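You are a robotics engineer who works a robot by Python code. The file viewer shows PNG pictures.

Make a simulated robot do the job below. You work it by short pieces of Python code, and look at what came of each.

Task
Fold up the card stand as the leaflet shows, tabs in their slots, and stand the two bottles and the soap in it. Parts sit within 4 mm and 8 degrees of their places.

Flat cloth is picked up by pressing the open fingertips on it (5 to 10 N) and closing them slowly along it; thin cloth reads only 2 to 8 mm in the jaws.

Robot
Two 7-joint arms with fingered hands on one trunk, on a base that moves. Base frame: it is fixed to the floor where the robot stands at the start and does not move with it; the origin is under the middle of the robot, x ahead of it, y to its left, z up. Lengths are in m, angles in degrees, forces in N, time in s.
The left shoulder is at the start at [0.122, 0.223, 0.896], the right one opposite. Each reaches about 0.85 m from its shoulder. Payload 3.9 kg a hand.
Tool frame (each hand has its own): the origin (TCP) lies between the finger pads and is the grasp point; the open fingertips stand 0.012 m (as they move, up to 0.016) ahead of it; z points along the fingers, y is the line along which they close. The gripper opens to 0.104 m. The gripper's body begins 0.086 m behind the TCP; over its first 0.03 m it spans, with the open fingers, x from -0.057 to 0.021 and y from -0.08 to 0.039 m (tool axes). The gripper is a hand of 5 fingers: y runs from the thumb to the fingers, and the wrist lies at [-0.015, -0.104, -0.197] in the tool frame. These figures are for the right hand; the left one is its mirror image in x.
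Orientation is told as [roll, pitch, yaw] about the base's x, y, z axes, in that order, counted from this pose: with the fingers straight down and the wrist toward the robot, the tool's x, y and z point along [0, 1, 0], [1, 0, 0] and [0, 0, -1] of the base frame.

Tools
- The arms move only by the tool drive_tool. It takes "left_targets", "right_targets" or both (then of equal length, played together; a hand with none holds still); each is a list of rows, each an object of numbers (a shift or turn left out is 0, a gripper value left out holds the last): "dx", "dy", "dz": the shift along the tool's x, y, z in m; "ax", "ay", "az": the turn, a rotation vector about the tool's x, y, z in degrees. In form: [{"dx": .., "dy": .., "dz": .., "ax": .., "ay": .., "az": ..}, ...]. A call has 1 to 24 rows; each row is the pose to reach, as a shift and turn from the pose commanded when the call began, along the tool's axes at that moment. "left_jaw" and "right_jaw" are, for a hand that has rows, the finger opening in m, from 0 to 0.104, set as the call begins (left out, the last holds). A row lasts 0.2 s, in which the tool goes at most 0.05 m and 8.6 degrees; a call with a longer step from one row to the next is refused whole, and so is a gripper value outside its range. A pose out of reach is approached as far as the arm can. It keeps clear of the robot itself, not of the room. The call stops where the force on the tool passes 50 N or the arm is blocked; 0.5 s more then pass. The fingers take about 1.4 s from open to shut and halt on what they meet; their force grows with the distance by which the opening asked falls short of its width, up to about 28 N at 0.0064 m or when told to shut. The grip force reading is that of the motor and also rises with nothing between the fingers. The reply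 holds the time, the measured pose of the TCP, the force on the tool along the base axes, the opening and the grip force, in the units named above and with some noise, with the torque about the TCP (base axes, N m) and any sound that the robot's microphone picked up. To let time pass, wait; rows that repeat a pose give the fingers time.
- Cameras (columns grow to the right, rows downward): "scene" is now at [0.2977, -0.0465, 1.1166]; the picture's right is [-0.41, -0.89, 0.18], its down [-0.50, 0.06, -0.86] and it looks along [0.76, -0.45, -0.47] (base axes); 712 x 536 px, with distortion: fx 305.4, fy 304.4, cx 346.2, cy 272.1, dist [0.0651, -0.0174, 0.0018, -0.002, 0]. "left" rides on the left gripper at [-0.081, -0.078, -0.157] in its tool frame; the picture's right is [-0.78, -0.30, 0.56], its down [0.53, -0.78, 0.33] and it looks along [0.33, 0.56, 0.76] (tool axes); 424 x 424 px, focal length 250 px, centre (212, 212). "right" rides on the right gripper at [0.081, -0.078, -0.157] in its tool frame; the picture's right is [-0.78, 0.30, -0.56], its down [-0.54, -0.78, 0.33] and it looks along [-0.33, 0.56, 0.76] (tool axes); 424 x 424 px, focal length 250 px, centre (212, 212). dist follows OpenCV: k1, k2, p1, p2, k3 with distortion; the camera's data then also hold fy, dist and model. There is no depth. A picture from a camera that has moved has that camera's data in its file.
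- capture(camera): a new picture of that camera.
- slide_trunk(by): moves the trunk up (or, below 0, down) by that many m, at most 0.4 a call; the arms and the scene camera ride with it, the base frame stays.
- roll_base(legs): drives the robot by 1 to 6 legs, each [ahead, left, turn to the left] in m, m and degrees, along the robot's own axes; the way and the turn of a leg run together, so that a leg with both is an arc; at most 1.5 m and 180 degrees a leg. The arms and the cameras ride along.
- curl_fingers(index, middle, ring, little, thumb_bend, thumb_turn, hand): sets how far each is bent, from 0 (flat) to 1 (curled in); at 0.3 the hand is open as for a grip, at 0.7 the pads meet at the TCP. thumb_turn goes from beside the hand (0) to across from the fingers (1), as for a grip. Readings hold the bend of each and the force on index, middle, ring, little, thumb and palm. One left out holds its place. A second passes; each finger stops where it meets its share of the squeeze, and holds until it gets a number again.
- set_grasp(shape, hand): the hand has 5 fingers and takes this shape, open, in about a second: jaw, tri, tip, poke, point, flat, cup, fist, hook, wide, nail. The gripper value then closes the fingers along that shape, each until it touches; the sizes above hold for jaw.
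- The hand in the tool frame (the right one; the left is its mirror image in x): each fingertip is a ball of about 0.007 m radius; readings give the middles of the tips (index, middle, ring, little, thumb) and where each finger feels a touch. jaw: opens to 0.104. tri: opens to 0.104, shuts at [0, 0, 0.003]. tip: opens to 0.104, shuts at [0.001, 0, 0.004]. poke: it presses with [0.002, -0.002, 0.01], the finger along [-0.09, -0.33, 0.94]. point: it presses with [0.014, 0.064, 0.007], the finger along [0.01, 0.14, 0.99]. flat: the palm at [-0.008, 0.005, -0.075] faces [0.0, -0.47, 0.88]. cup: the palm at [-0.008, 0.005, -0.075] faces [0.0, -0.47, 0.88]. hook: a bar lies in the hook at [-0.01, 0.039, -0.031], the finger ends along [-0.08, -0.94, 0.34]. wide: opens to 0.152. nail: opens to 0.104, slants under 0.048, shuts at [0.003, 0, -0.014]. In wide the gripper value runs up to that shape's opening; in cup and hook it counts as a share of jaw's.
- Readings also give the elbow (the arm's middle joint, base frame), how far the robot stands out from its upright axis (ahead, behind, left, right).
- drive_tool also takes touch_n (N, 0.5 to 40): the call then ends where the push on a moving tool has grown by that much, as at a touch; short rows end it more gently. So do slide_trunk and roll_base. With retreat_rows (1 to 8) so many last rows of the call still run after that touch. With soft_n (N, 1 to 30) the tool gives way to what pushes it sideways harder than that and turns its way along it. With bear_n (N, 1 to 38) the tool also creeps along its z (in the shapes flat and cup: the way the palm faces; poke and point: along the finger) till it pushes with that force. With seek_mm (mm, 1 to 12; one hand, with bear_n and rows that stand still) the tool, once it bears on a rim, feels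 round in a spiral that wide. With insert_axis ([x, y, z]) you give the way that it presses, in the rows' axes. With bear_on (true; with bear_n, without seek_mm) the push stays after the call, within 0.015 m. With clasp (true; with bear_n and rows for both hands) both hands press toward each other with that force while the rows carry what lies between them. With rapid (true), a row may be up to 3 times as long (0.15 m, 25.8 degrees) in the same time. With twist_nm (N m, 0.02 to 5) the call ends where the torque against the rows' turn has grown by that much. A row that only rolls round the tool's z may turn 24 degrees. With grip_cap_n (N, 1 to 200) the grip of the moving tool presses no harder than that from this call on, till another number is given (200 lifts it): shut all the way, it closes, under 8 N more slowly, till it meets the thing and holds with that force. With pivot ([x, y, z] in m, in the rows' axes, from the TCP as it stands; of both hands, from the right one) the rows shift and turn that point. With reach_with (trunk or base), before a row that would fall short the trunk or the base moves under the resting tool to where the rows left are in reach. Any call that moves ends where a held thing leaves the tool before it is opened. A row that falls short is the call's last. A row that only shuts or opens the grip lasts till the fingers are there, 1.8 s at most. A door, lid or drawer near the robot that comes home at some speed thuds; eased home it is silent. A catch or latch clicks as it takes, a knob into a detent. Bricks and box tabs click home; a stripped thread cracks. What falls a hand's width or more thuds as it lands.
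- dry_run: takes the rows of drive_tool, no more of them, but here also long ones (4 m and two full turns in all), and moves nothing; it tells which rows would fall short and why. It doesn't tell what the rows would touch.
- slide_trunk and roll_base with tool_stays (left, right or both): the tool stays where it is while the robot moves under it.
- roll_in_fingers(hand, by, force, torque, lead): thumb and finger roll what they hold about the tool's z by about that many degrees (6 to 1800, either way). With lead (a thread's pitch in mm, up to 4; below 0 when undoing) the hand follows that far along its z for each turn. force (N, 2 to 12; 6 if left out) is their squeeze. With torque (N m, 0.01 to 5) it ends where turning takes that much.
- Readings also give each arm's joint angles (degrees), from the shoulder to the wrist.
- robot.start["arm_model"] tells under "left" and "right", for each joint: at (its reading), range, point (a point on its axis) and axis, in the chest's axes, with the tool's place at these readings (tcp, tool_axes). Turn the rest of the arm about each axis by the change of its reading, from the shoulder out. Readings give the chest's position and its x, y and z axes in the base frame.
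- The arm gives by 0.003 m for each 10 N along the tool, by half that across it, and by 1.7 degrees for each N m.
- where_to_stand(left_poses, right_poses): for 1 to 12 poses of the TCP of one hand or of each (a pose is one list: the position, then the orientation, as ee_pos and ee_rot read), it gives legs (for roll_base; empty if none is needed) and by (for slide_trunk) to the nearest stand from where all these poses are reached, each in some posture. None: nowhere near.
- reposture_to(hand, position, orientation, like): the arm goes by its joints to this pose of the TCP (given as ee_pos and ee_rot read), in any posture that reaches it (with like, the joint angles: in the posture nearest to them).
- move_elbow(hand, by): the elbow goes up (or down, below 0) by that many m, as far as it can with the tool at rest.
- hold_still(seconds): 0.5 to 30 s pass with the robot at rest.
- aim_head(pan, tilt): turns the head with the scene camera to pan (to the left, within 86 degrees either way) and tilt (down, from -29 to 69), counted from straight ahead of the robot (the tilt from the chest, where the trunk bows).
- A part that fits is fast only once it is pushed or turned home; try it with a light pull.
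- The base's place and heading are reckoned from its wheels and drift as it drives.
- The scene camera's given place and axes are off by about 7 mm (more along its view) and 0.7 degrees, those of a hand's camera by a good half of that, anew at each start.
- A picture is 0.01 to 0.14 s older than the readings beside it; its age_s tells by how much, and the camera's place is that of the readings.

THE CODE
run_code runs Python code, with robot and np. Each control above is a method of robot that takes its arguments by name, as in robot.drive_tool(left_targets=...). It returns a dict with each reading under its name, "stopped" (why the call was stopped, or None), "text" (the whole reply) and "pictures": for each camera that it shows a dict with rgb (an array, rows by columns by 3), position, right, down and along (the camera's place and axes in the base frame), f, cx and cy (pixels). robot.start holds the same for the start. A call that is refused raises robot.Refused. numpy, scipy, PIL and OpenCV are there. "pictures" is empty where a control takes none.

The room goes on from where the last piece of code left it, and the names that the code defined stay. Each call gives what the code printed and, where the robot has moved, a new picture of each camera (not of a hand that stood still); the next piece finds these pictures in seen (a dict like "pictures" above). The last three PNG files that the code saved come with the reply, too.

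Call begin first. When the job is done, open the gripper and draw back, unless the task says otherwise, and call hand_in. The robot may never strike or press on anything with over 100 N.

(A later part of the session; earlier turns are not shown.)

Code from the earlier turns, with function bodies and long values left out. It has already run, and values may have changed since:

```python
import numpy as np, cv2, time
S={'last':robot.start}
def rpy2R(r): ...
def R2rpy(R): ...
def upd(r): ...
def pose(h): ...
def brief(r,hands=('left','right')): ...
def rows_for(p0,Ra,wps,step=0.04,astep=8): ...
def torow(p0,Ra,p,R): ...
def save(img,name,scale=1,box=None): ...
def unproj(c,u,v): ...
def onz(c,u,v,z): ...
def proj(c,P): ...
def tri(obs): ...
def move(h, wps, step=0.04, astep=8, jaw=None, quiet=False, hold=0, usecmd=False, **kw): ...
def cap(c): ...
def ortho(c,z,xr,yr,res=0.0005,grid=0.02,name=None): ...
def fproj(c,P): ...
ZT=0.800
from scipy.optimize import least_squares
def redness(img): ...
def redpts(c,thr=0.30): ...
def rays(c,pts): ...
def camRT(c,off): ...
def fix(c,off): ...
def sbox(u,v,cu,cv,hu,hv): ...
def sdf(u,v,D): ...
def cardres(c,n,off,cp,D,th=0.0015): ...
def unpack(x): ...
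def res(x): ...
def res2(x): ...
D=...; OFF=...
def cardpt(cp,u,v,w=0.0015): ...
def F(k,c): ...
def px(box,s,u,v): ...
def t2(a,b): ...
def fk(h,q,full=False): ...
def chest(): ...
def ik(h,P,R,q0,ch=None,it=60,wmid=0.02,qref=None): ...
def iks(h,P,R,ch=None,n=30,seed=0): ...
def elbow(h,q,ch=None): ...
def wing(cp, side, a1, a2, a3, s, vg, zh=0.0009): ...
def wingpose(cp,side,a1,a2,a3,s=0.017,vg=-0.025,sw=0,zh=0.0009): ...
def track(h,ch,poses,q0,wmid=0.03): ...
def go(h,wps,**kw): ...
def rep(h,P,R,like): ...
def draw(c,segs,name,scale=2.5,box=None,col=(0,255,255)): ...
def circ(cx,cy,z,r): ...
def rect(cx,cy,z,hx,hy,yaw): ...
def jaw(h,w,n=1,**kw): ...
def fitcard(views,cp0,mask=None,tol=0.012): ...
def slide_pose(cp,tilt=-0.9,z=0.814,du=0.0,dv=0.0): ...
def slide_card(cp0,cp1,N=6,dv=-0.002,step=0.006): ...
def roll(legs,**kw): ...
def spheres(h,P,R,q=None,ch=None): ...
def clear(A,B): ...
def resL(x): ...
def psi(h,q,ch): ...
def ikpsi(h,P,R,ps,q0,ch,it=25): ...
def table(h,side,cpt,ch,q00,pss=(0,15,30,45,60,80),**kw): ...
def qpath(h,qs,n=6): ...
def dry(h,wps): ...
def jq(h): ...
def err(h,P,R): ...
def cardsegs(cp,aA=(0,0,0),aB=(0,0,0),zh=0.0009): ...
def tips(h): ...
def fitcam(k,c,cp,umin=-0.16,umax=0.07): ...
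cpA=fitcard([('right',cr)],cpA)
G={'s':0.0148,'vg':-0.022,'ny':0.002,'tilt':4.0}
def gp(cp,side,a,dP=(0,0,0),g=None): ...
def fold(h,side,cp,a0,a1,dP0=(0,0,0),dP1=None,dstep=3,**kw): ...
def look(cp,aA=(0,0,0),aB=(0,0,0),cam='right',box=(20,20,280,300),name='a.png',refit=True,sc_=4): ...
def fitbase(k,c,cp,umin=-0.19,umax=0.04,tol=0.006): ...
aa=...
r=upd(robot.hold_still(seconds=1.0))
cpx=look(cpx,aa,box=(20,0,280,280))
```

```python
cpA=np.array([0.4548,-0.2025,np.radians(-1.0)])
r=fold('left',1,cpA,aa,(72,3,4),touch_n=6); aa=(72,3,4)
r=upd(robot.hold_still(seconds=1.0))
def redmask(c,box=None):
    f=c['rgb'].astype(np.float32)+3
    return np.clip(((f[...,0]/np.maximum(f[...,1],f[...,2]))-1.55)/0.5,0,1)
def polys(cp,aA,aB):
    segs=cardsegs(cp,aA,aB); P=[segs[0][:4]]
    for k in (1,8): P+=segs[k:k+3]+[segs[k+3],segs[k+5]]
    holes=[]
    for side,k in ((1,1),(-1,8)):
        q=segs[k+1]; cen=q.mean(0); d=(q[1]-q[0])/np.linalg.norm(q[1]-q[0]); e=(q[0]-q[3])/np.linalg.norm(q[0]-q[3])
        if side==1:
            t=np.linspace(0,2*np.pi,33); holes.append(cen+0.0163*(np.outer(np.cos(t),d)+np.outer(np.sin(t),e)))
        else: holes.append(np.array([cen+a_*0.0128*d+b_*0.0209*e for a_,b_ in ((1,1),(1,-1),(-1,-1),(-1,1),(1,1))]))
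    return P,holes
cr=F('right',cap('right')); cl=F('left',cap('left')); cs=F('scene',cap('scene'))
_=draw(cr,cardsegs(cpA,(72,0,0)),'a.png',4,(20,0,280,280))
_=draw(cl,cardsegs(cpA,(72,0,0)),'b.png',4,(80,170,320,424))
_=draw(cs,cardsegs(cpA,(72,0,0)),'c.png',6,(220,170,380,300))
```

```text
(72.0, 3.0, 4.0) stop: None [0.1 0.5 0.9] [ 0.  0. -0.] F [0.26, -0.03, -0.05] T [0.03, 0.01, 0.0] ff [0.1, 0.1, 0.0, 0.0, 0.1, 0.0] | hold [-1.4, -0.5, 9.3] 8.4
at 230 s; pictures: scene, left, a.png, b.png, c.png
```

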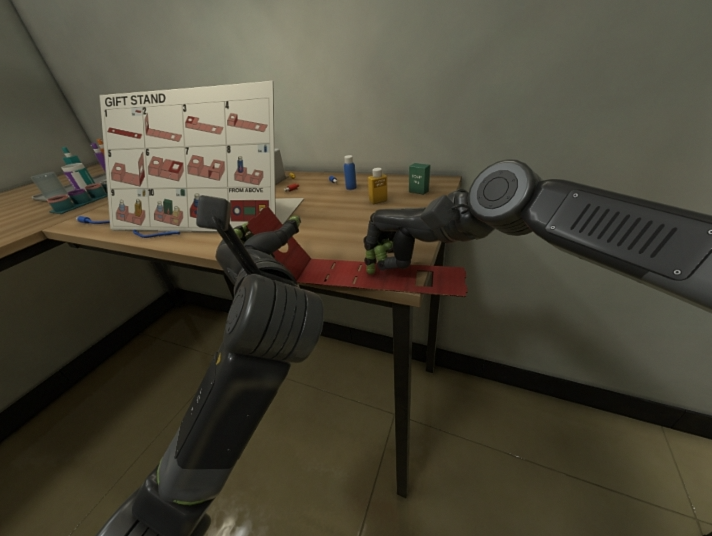

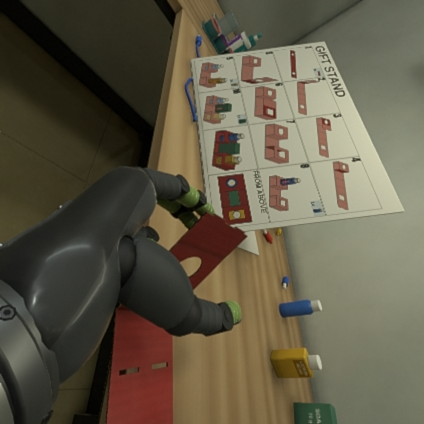

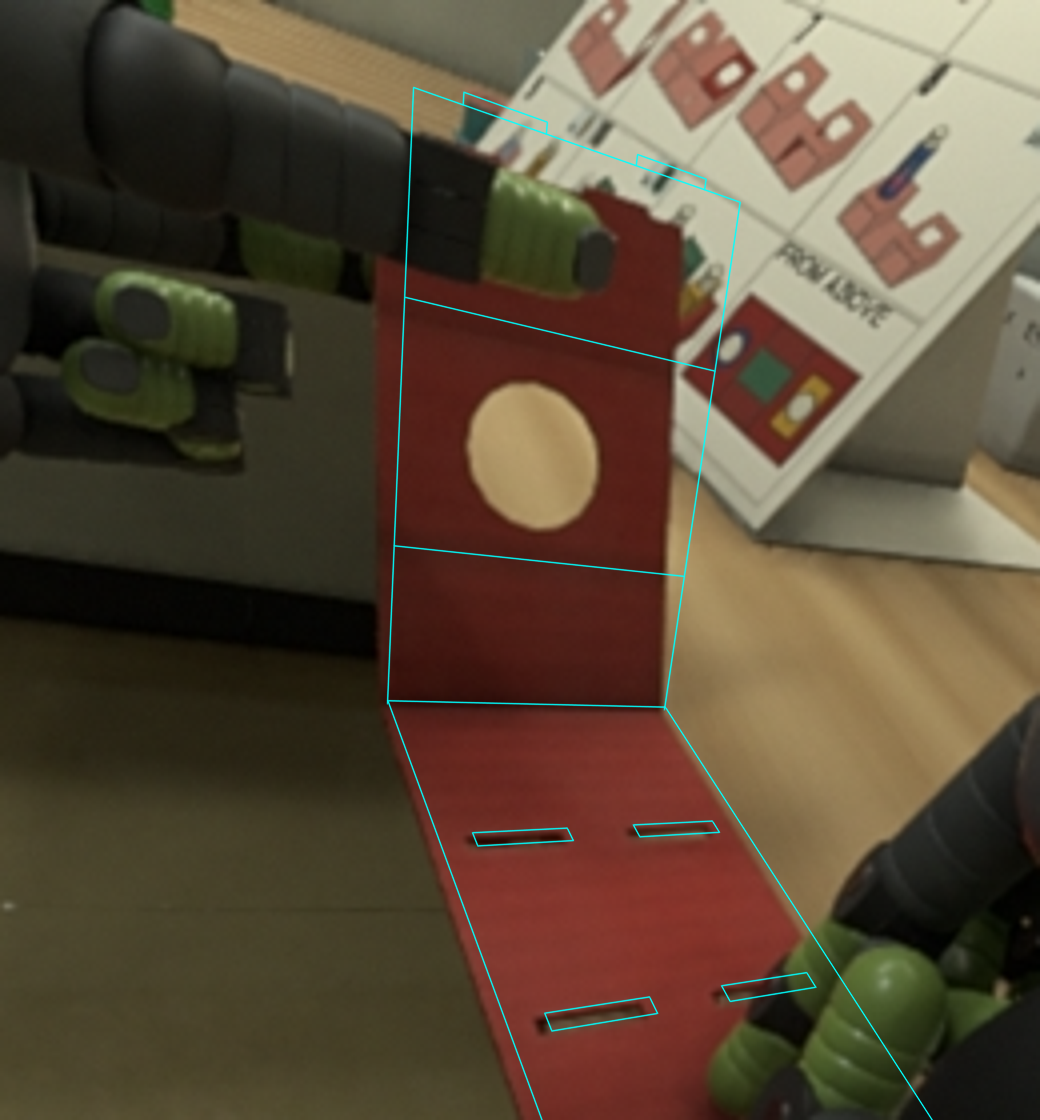

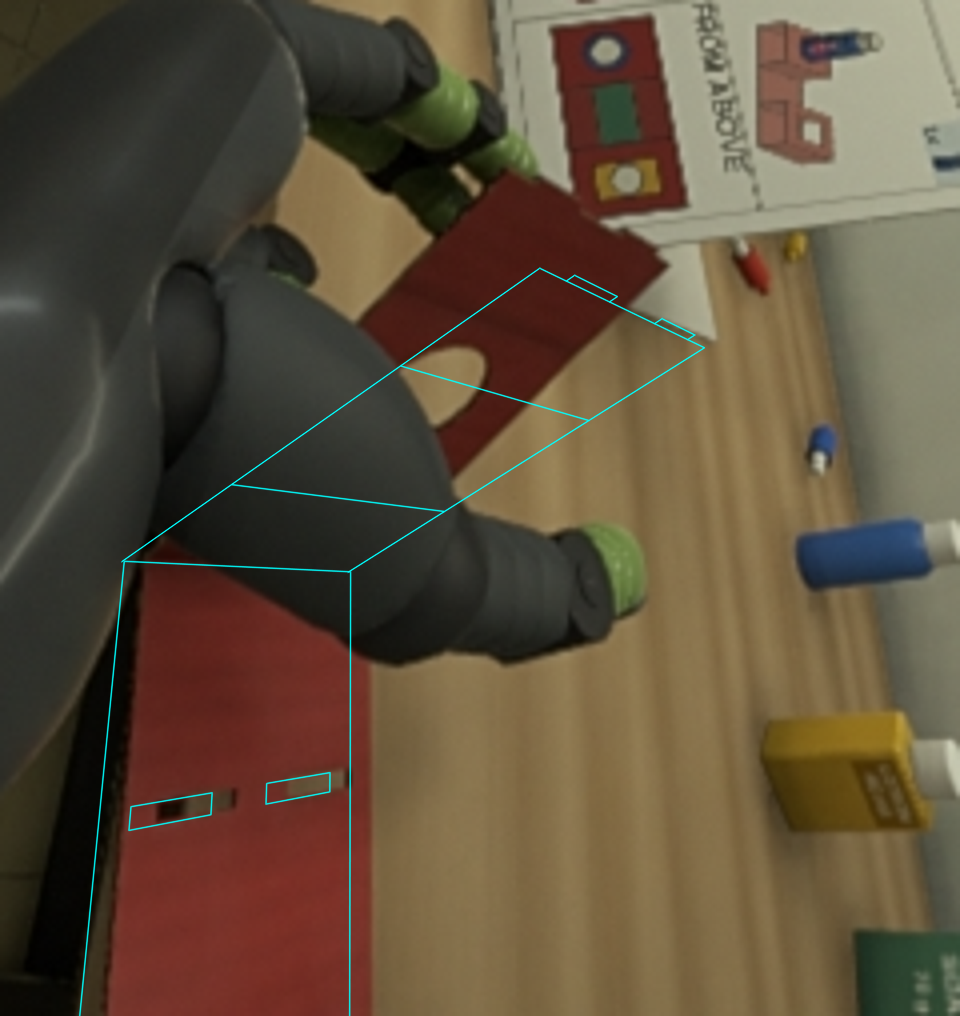

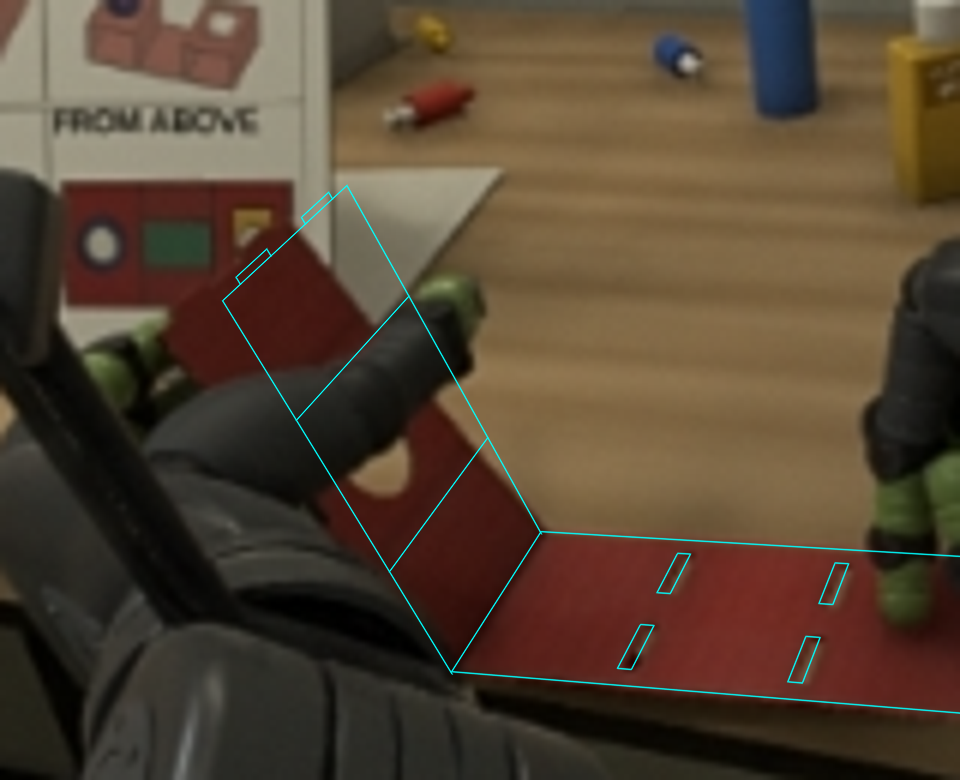

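```python
r=fold('left',1,cpA,aa,(50,2,4),touch_n=6); aa=(50,2,4)
r=upd(robot.hold_still(seconds=1.5))
cr=F('right',cap('right')); cl=F('left',cap('left')); cs=F('scene',cap('scene'))
_=draw(cr,cardsegs(cpA,(50,0,0)),'a.png',3,(20,0,280,280))
_=draw(cs,cardsegs(cpA,(50,0,0)),'c.png',6,(220,170,380,300))
```

```text
(50.0, 2.0, 4.0) stop: None [-0.2  1.2  0.2] [-0.  -0.2 -0.2] F [0.37, 0.11, 0.14] T [-0.04, 0.01, -0.01] ff [0.0, 0.0, 0.1, 0.1, 0.1, 0.0] | hold [-1.0, -0.4, 7.8] 8.1
at 233 s; pictures: scene, left, a.png, c.png
```

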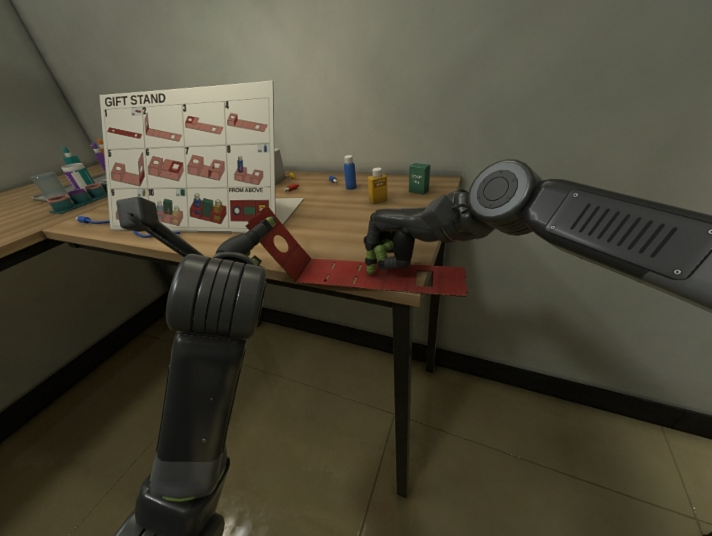

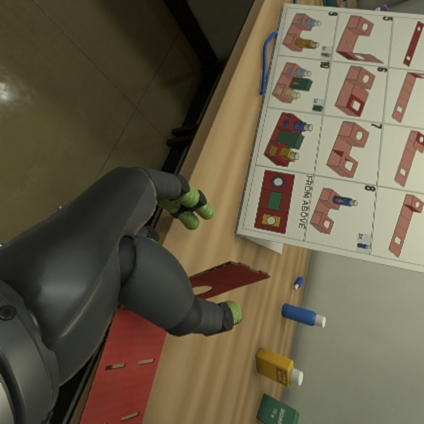

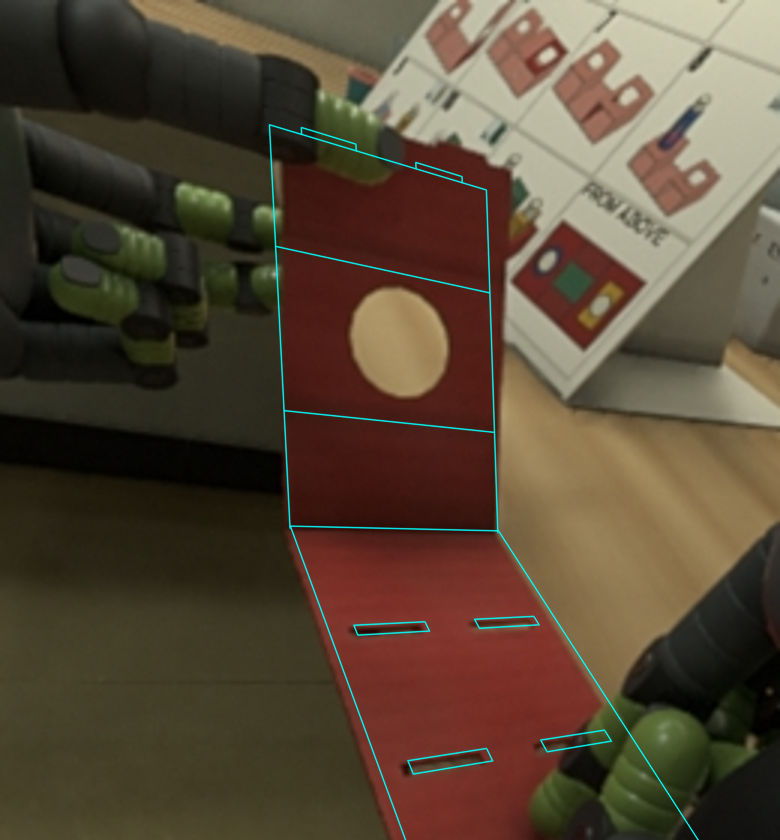

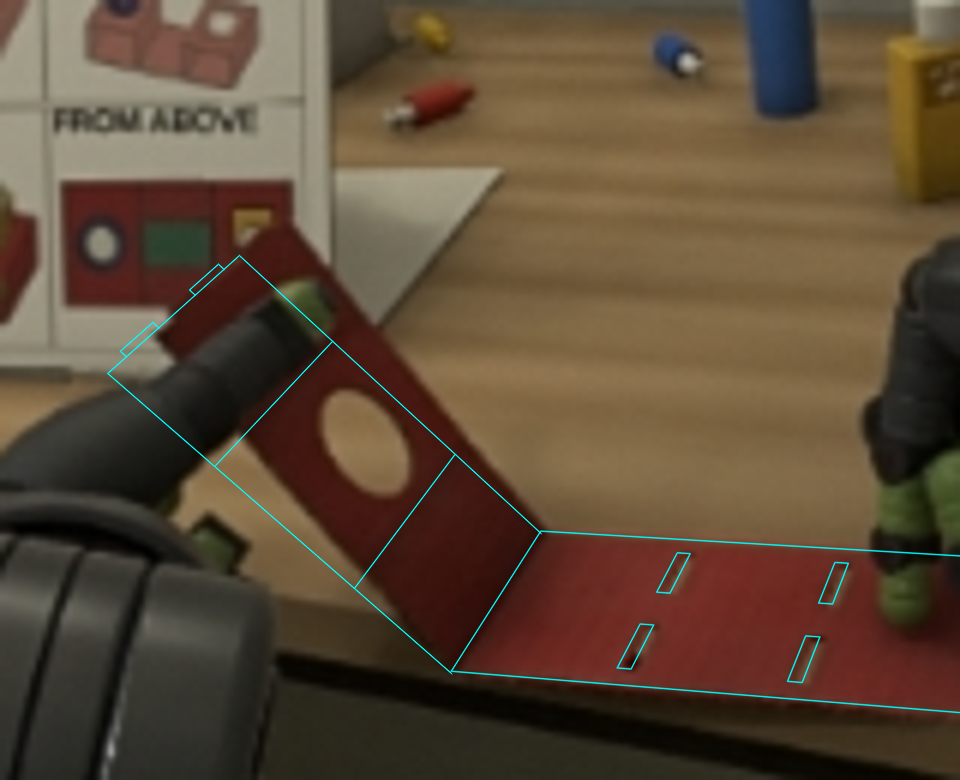

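```python
cpA=np.array([0.4540,-0.2025,np.radians(-1.0)])
G.update(s=0.016,tilt=0.0,ny=0.0015,vg=-0.023)
r=fold('left',1,cpA,aa,(59,0,0),touch_n=6); aa=(59,0,0)
r=upd(robot.drive_tool(left_targets=[{}]*3,left_jaw=0.02))
r=upd(robot.drive_tool(left_targets=[{}]*4,left_jaw=0.0,grip_cap_n=14)); brief(r)
def gripinfo(h):
    t=np.array(S['last'][h+'_fingertips']); m=1 if h=='left' else -1
    tilt=np.degrees(np.arctan2(t[1,1]-t[0,1],m*(t[1,0]-t[0,0]))); ny=-((t[0,1]+t[1,1])/2+t[4,1])/2
    print('tips',t[[0,1,4]].tolist(),'tilt %.1f ny %.4f'%(tilt,ny)); return tilt,ny
gripinfo('left')
cpx=look(cpA,aa,box=(20,0,280,280))
```

```text
(59.0, 0.0, 0.0) stop: None [ 0.   0.7 -0.4] [-0.2 -0.3  0.2] F [0.09, -0.04, 0.26] T [0.05, -0.03, -0.01] ff [0.0, 0.0, 0.0, 0.0, 0.0, 0.0] | hold [-0.7, -1.2, 6.8] 7.9
t 238.4 stopped: None
  left [0.4332, -0.0777, 0.8844] [-90.3, 31.2, 89.1] F [-0.3, -0.4, 1.3] w 0.0 ff [8.1, 5.6, 0.0, 0.0, 13.8, 0.0]
  right [0.4628, -0.2457, 0.8098] [20.3, -20.2, 49.6] F [-1.7, -2.5, 8.1] w 0.0 ff [8.3, 0.1, 0.0, 0.1, 0.0, 0.0]
tips [[-0.0086, 0.0022, 0.004], [0.0083, 0.0052, 0.0042], [-0.0006, -0.0082, 0.0031]] tilt 10.1 ny 0.0023
  base [ 0.4564 -0.2012] yaw -0.53 med 0.30 n 507
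at 238 s; pictures: scene, left, a.png
```

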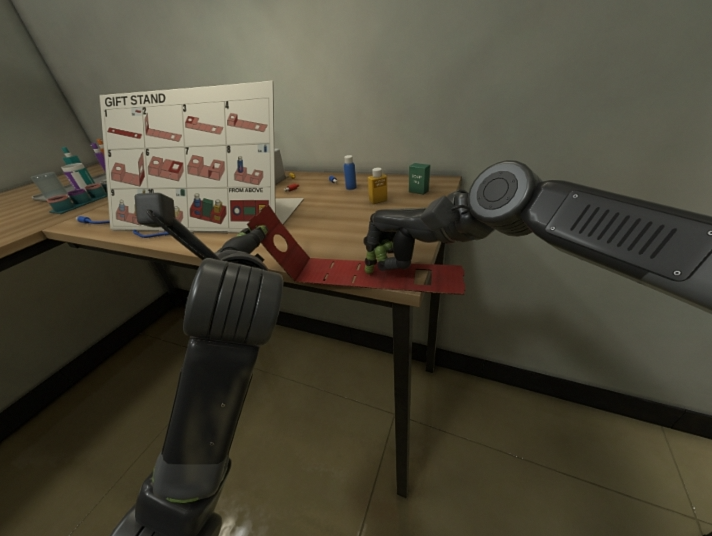

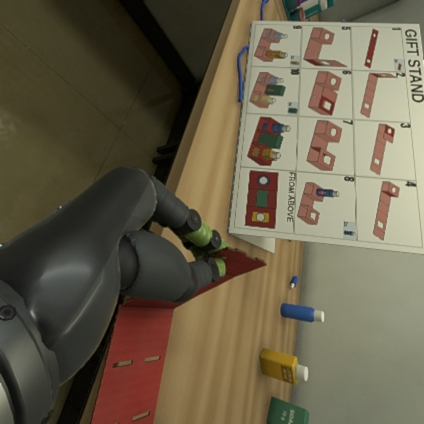

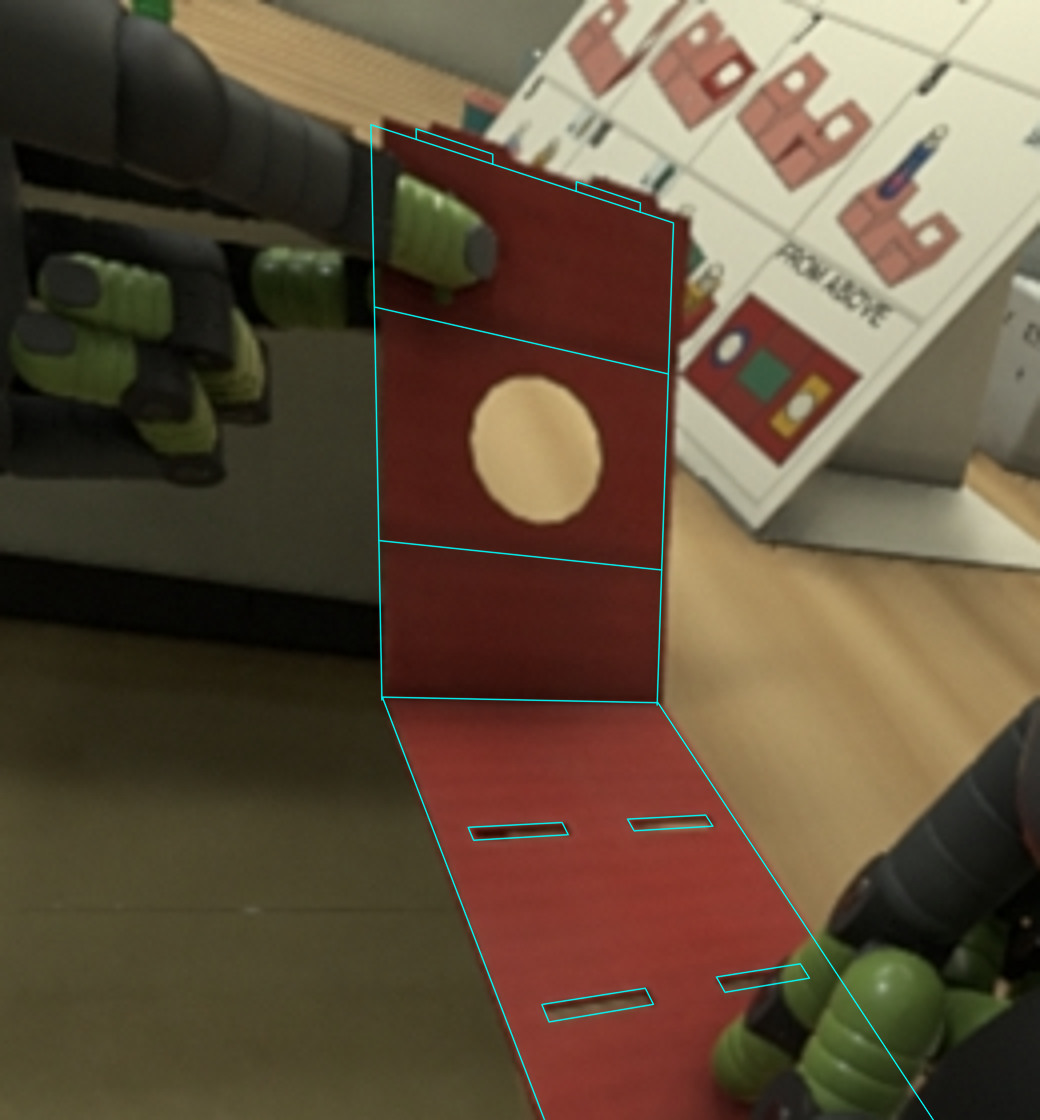

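```python
cpA=np.array([0.4556,-0.2015,np.radians(-0.7)])
G.update(s=0.0155,tilt=5.0,ny=0.002,vg=-0.023); aa=(59.5,0,4.5)
for a in ((80,6,5),(102,6,5),(122,6,5)):
    r=fold('left',1,cpA,aa,a,touch_n=6); aa=a
    if r['stopped']: break
gripinfo('left')
cpx=look(cpA,aa,box=(20,0,280,280)); jq('left')
```

```text
(80.0, 6.0, 5.0) stop: None [-0.9  0.5  0.4] [-0.1  0.   0.2] F [-0.24, 0.19, -1.36] T [-0.03, 0.01, -0.02] ff [7.2, 7.1, 0.1, 0.0, 14.4, 0.0] | hold [1.0, 1.1, 8.4] 8.8
(102.0, 6.0, 5.0) stop: None [-0.9  1.   1.2] [-0.3  0.   0.2] F [-0.12, 0.77, -1.77] T [0.01, -0.03, 0.0] ff [7.3, 7.3, 0.0, 0.1, 14.4, 0.0] | hold [-0.7, -1.4, 9.9] 9.5
(122.0, 6.0, 5.0) stop: None [0.3 0.5 0.1] [ 0.   0.2 -0. ] F [-0.23, 1.85, -1.54] T [-0.01, -0.03, 0.02] ff [7.6, 7.2, 0.0, 0.0, 14.5, 0.0] | hold [-0.7, -0.4, 8.1] 8.1
tips [[-0.0091, 0.0038, 0.004], [0.0094, 0.005, 0.0021], [0.0005, -0.0073, 0.0029]] tilt 3.7 ny 0.0014
  base [ 0.4579 -0.1988] yaw -0.99 med 0.29 n 559
  q [71.7, 24.6, -53.4, 109.5, -55.4, -85.6, 123.8] elbow [0.0994, -0.0126, 0.6924] psi 51
at 246 s; pictures: scene, left, a.png
```

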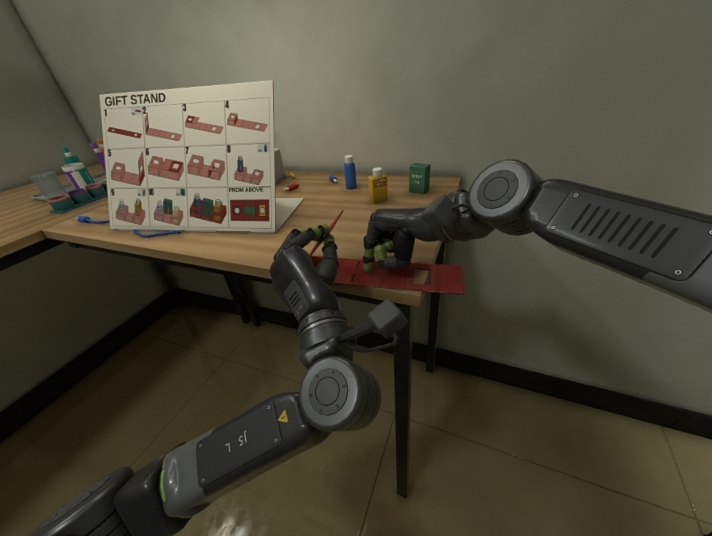

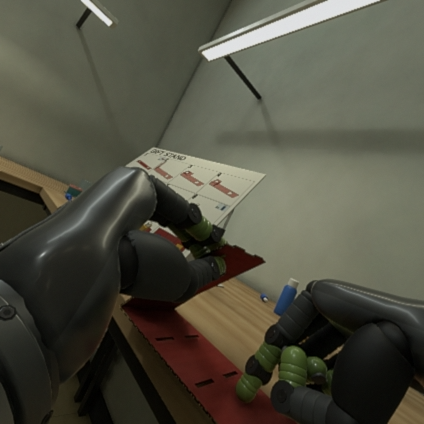

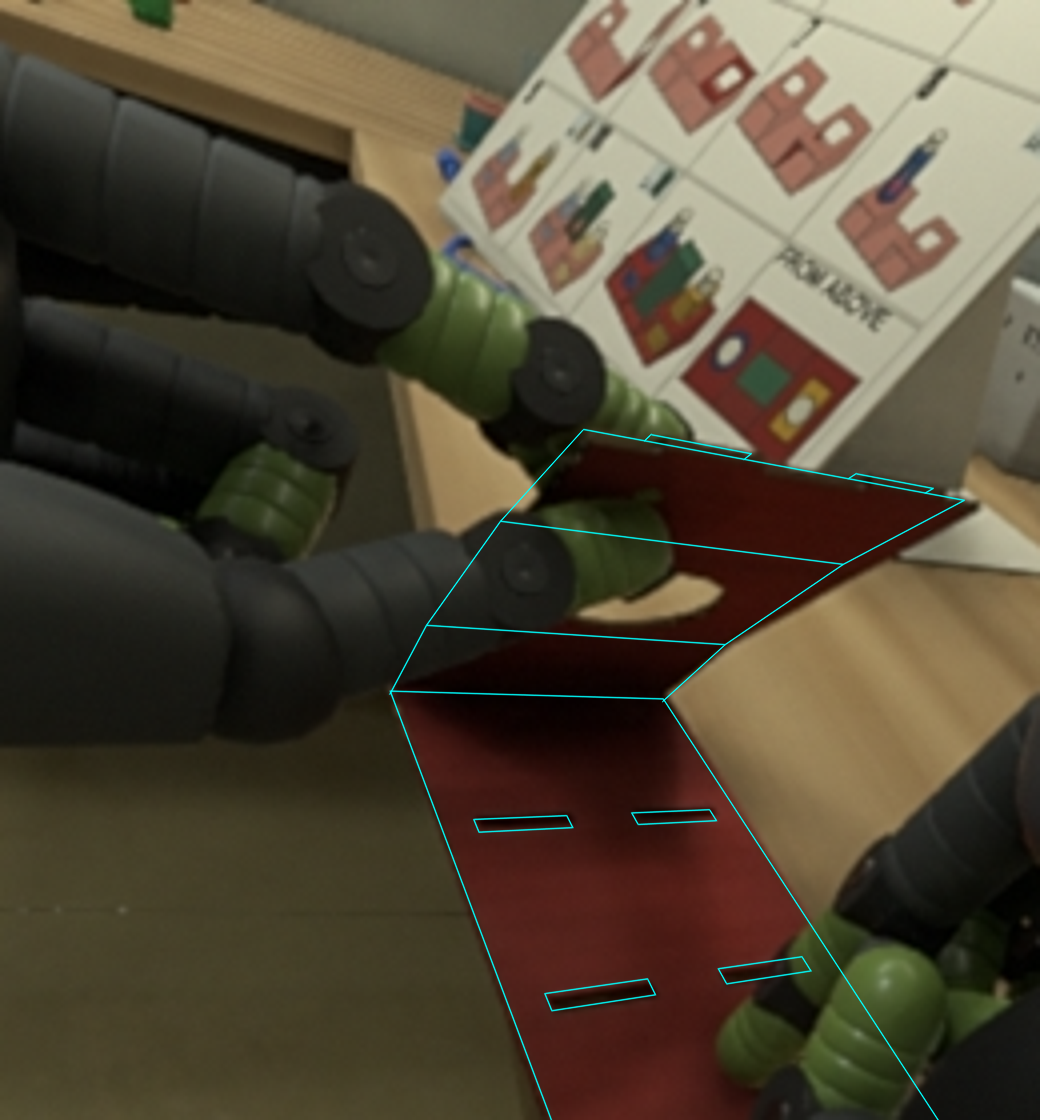

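```python
cpB=np.array([0.4568,-0.2000,np.radians(-0.85)])
dP=np.r_[cpB[:2]-cpA[:2],0]
r=fold('left',1,cpA,aa,(88,4,5),dP1=dP,touch_n=6); aa=(88,4,5); cpA=cpB
r=upd(robot.drive_tool(left_targets=[{}]*5,left_jaw=0.07)); 
r=upd(robot.hold_still(seconds=1.5))
cpx=look(cpA,(88,0,0),box=(20,0,280,280),sc_=3)
cs=F('scene',cap('scene')); _=draw(cs,cardsegs(cpx,(88,0,0)),'c.png',6,(220,170,380,300))
```

```text
(88.0, 4.0, 5.0) stop: None [-0.3  0.3  0.2] [ 0.1 -0.   0.2] F [-0.86, 0.12, -1.44] T [0.03, -0.03, 0.01] ff [7.6, 5.9, 0.0, 0.0, 13.6, 0.0] | hold [2.5, 1.4, 7.2] 7.4
  base [ 0.4566 -0.2036] yaw -2.99 med 0.25 n 496
at 254 s; pictures: scene, left, a.png, c.png
```

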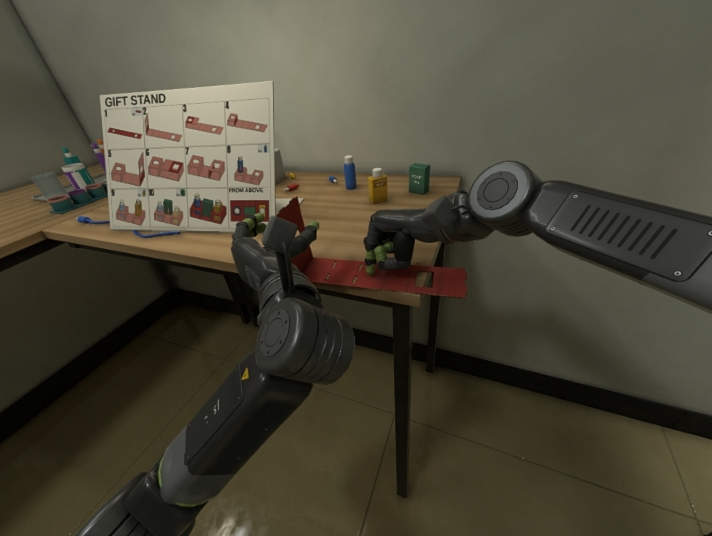

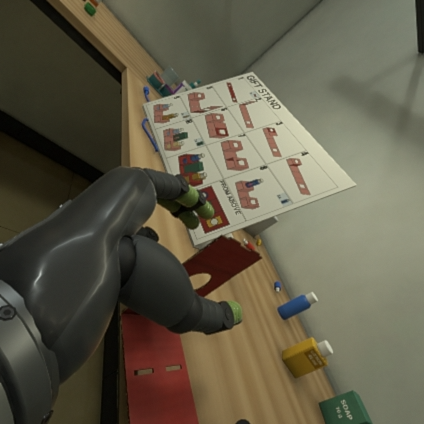

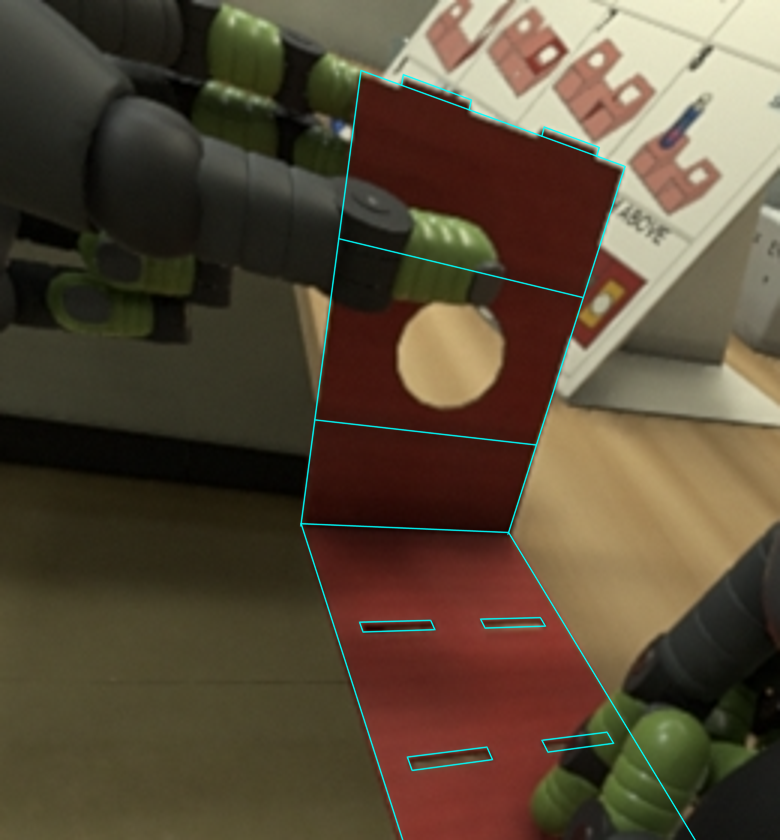

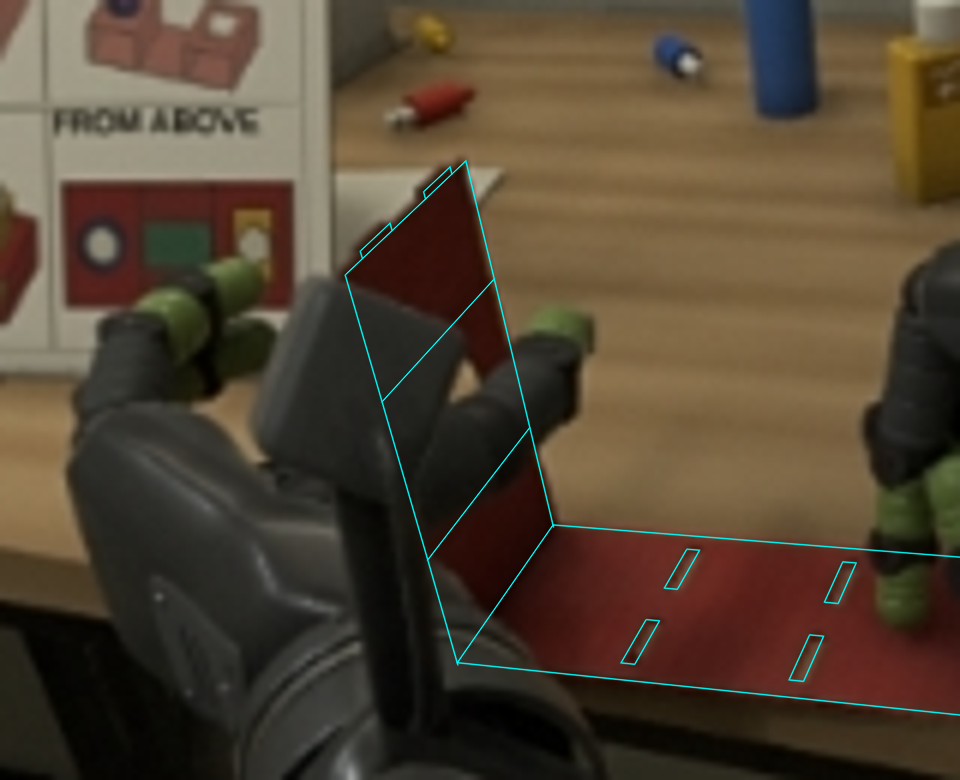

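```python
def regrip(h,side,cp,a,s,vg,w0=0.02):
    G.update(s=s,vg=vg,tilt=4.0,ny=0.0018)
    P,R=gp(cp,side,(a[0],a[1],a[2]+3))
    r=move(h,[(P,R)],step=0.004,astep=3,hold=2,quiet=True,touch_n=4); print('approach',r['stopped'],*err(h,P,R))
    r=upd(robot.drive_tool(**{h+'_targets':[{}]*3,h+'_jaw':w0}))
    r=upd(robot.drive_tool(**{h+'_targets':[{}]*4,h+'_jaw':0.0},grip_cap_n=14)); brief(r); gripinfo(h)
    return (a[0],a[1],a[2]+3)
cpA=cpx.copy()
aa=regrip('left',1,cpA,(88,0,0),0.0215,-0.026)
for a in ((90,20,4),(90,45,4)):
    r=fold('left',1,cpA,aa,a,touch_n=6); aa=a
    if r['stopped']: break
cpx=look(cpA,aa,box=(20,40,280,300)); jq('left')
cs=F('scene',cap('scene')); _=draw(cs,cardsegs(cpx,aa),'c.png',6,(250,170,410,300))
```

```text
approach None [ 0.3  0.7 -0.2] [-0.1 -0.1 -0.1]
t 258.9 stopped: None
  left [0.4352, -0.1256, 0.9048] [-90.0, 3.2, 86.9] F [0.2, 0.4, 0.2] w 0.0008 ff [6.8, 5.2, 0.1, 0.0, 12.1, 0.0]
  right [0.4612, -0.2449, 0.8108] [20.5, -20.0, 49.7] F [-0.5, 0.0, 8.1] w 0.0 ff [8.1, 0.0, 0.1, 0.0, 0.1, 0.1]
tips [[-0.0094, 0.0042, 0.0039], [0.0083, 0.0053, 0.0029], [-0.0006, -0.0074, 0.0021]] tilt 3.6 ny 0.0013
(90.0, 20.0, 4.0) stop: None [ 1.8 -0.3  0.7] [-0.3 -0.1  0.1] F [0.51, -0.24, 0.28] T [-0.01, -0.04, 0.01] ff [7.0, 5.1, 0.0, 0.0, 12.1, 0.1] | hold [-2.7, -1.2, 7.9] 8.3
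(90.0, 45.0, 4.0) stop: None [0.2 1.3 0.4] [-0.3  0.1  0.2] F [0.39, -1.07, 1.72] T [0.01, -0.04, 0.03] ff [7.1, 5.5, 0.0, 0.0, 11.7, 0.1] | hold [-1.2, -0.1, 8.6] 8.5
  base [ 0.455  -0.2029] yaw -2.06 med 0.33 n 514
  q [70.8, 29.0, -53.2, 111.3, -55.4, -80.0, 121.9] elbow [0.0892, 0.0129, 0.6996] psi 53
at 264 s; pictures: scene, left, a.png, c.png
```

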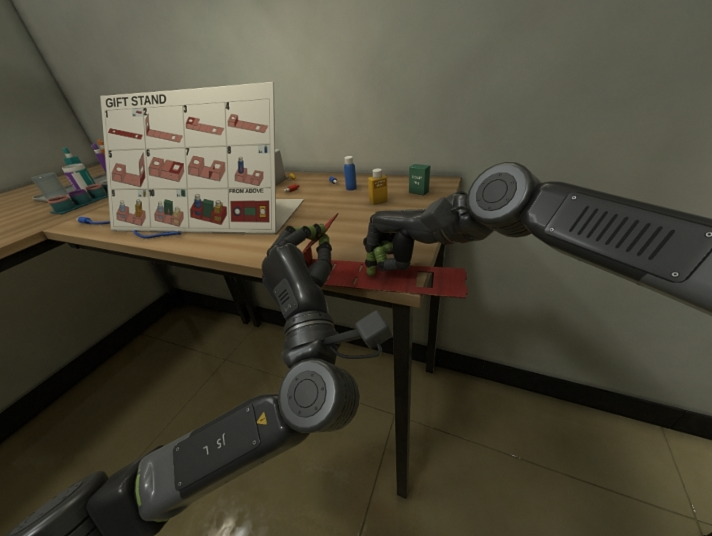

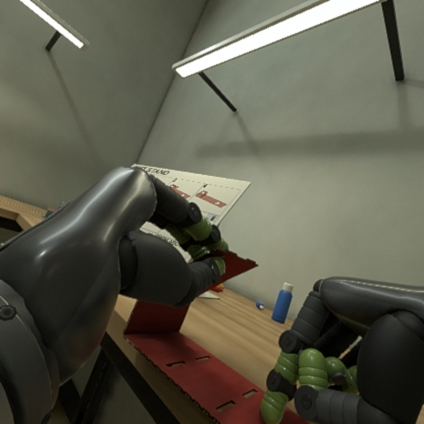

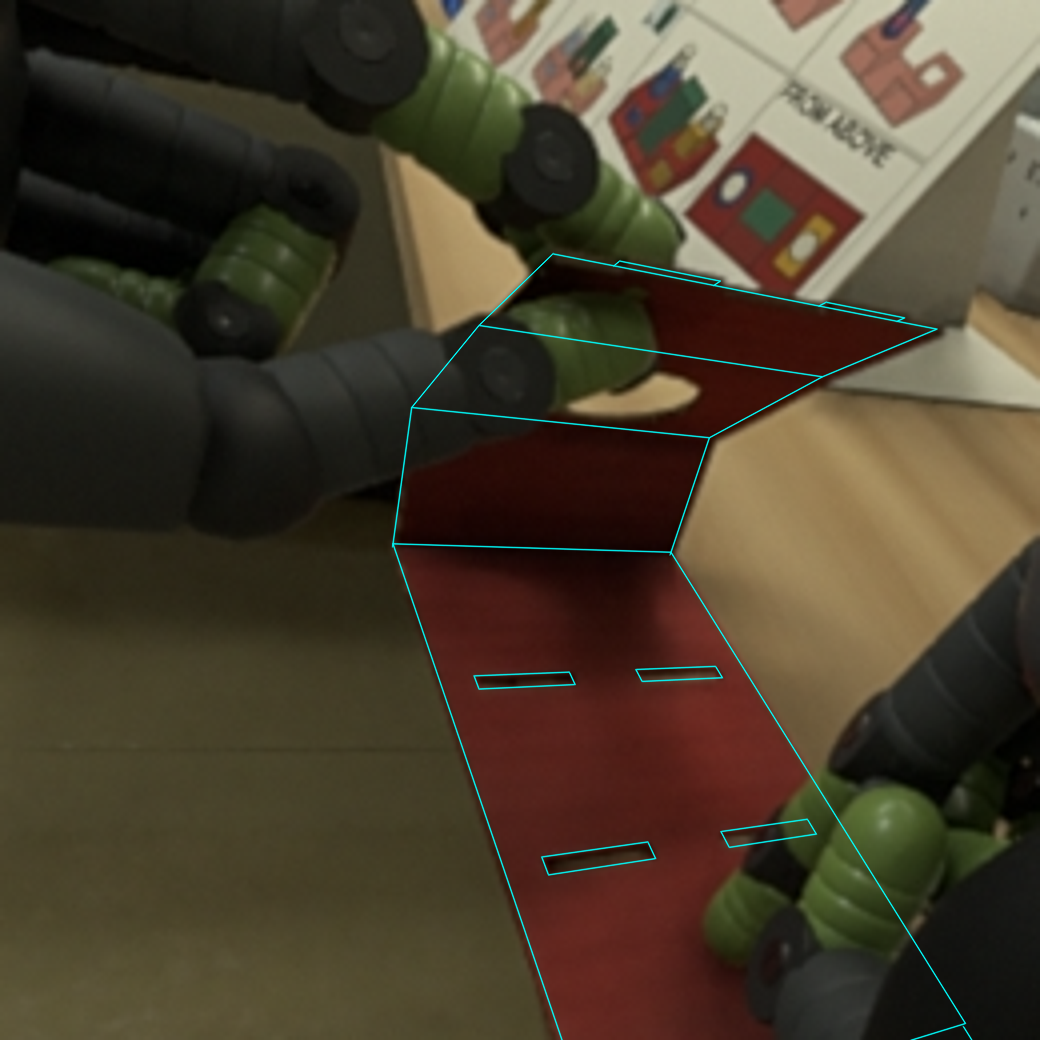

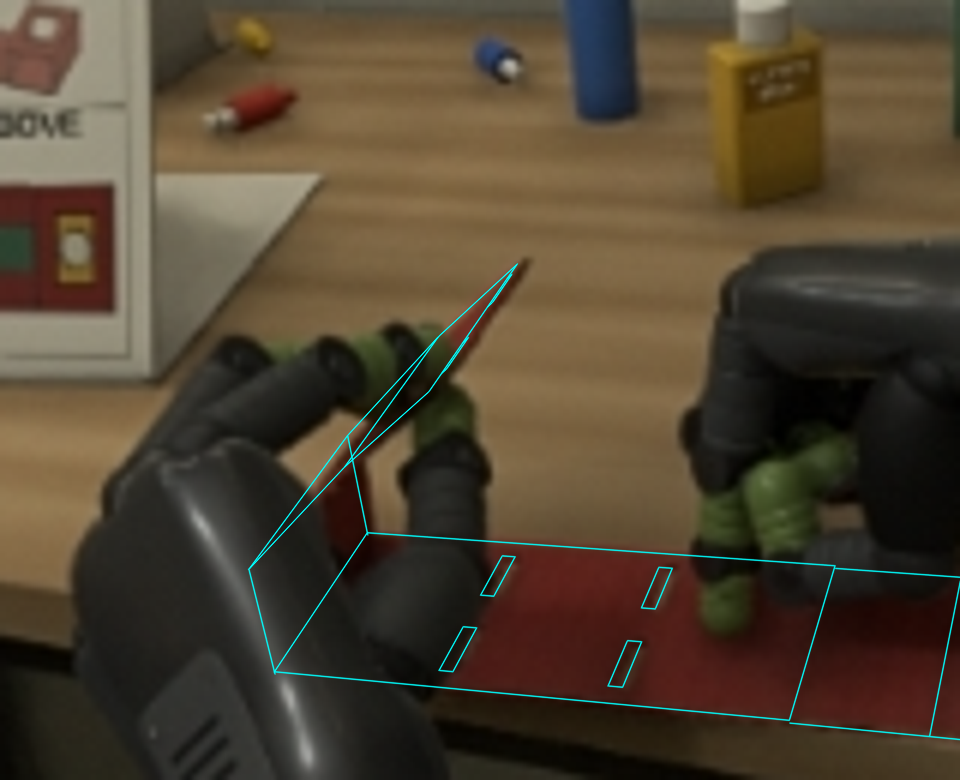

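```python
for a in ((90,68,4),(90,90,3)):
    r=fold('left',1,cpA,aa,a,touch_n=6); aa=a
    if r['stopped']: break
cpx=look(cpA,aa,box=(20,60,280,300)); jq('left')
cs=F('scene',cap('scene')); _=draw(cs,cardsegs(cpx,aa),'c.png',6,(250,190,410,320))
```

```text
(90.0, 68.0, 4.0) stop: None [-0.2  0.8 -0.1] [-0.2  0.1  0.1] F [0.19, -0.58, 0.48] T [0.0, -0.01, 0.03] ff [7.2, 4.9, 0.0, 0.0, 11.7, 0.1] | hold [0.0, 0.3, 7.5] 7.8
(90.0, 90.0, 3.0) stop: None [0.2 1.1 0.2] [-0.3  0.4  0.1] F [1.08, -0.76, 0.5] T [-0.01, -0.02, 0.01] ff [7.1, 4.8, 0.1, 0.0, 11.5, 0.0] | hold [-2.2, -0.4, 8.0] 8.3
  base [ 0.4548 -0.2025] yaw -1.86 med 0.48 n 551
  q [74.1, 42.5, -68.3, 108.4, -69.7, -63.5, 110.3] elbow [0.0654, 0.0781, 0.7337] psi 71
at 269 s; pictures: scene, left, a.png, c.png
```

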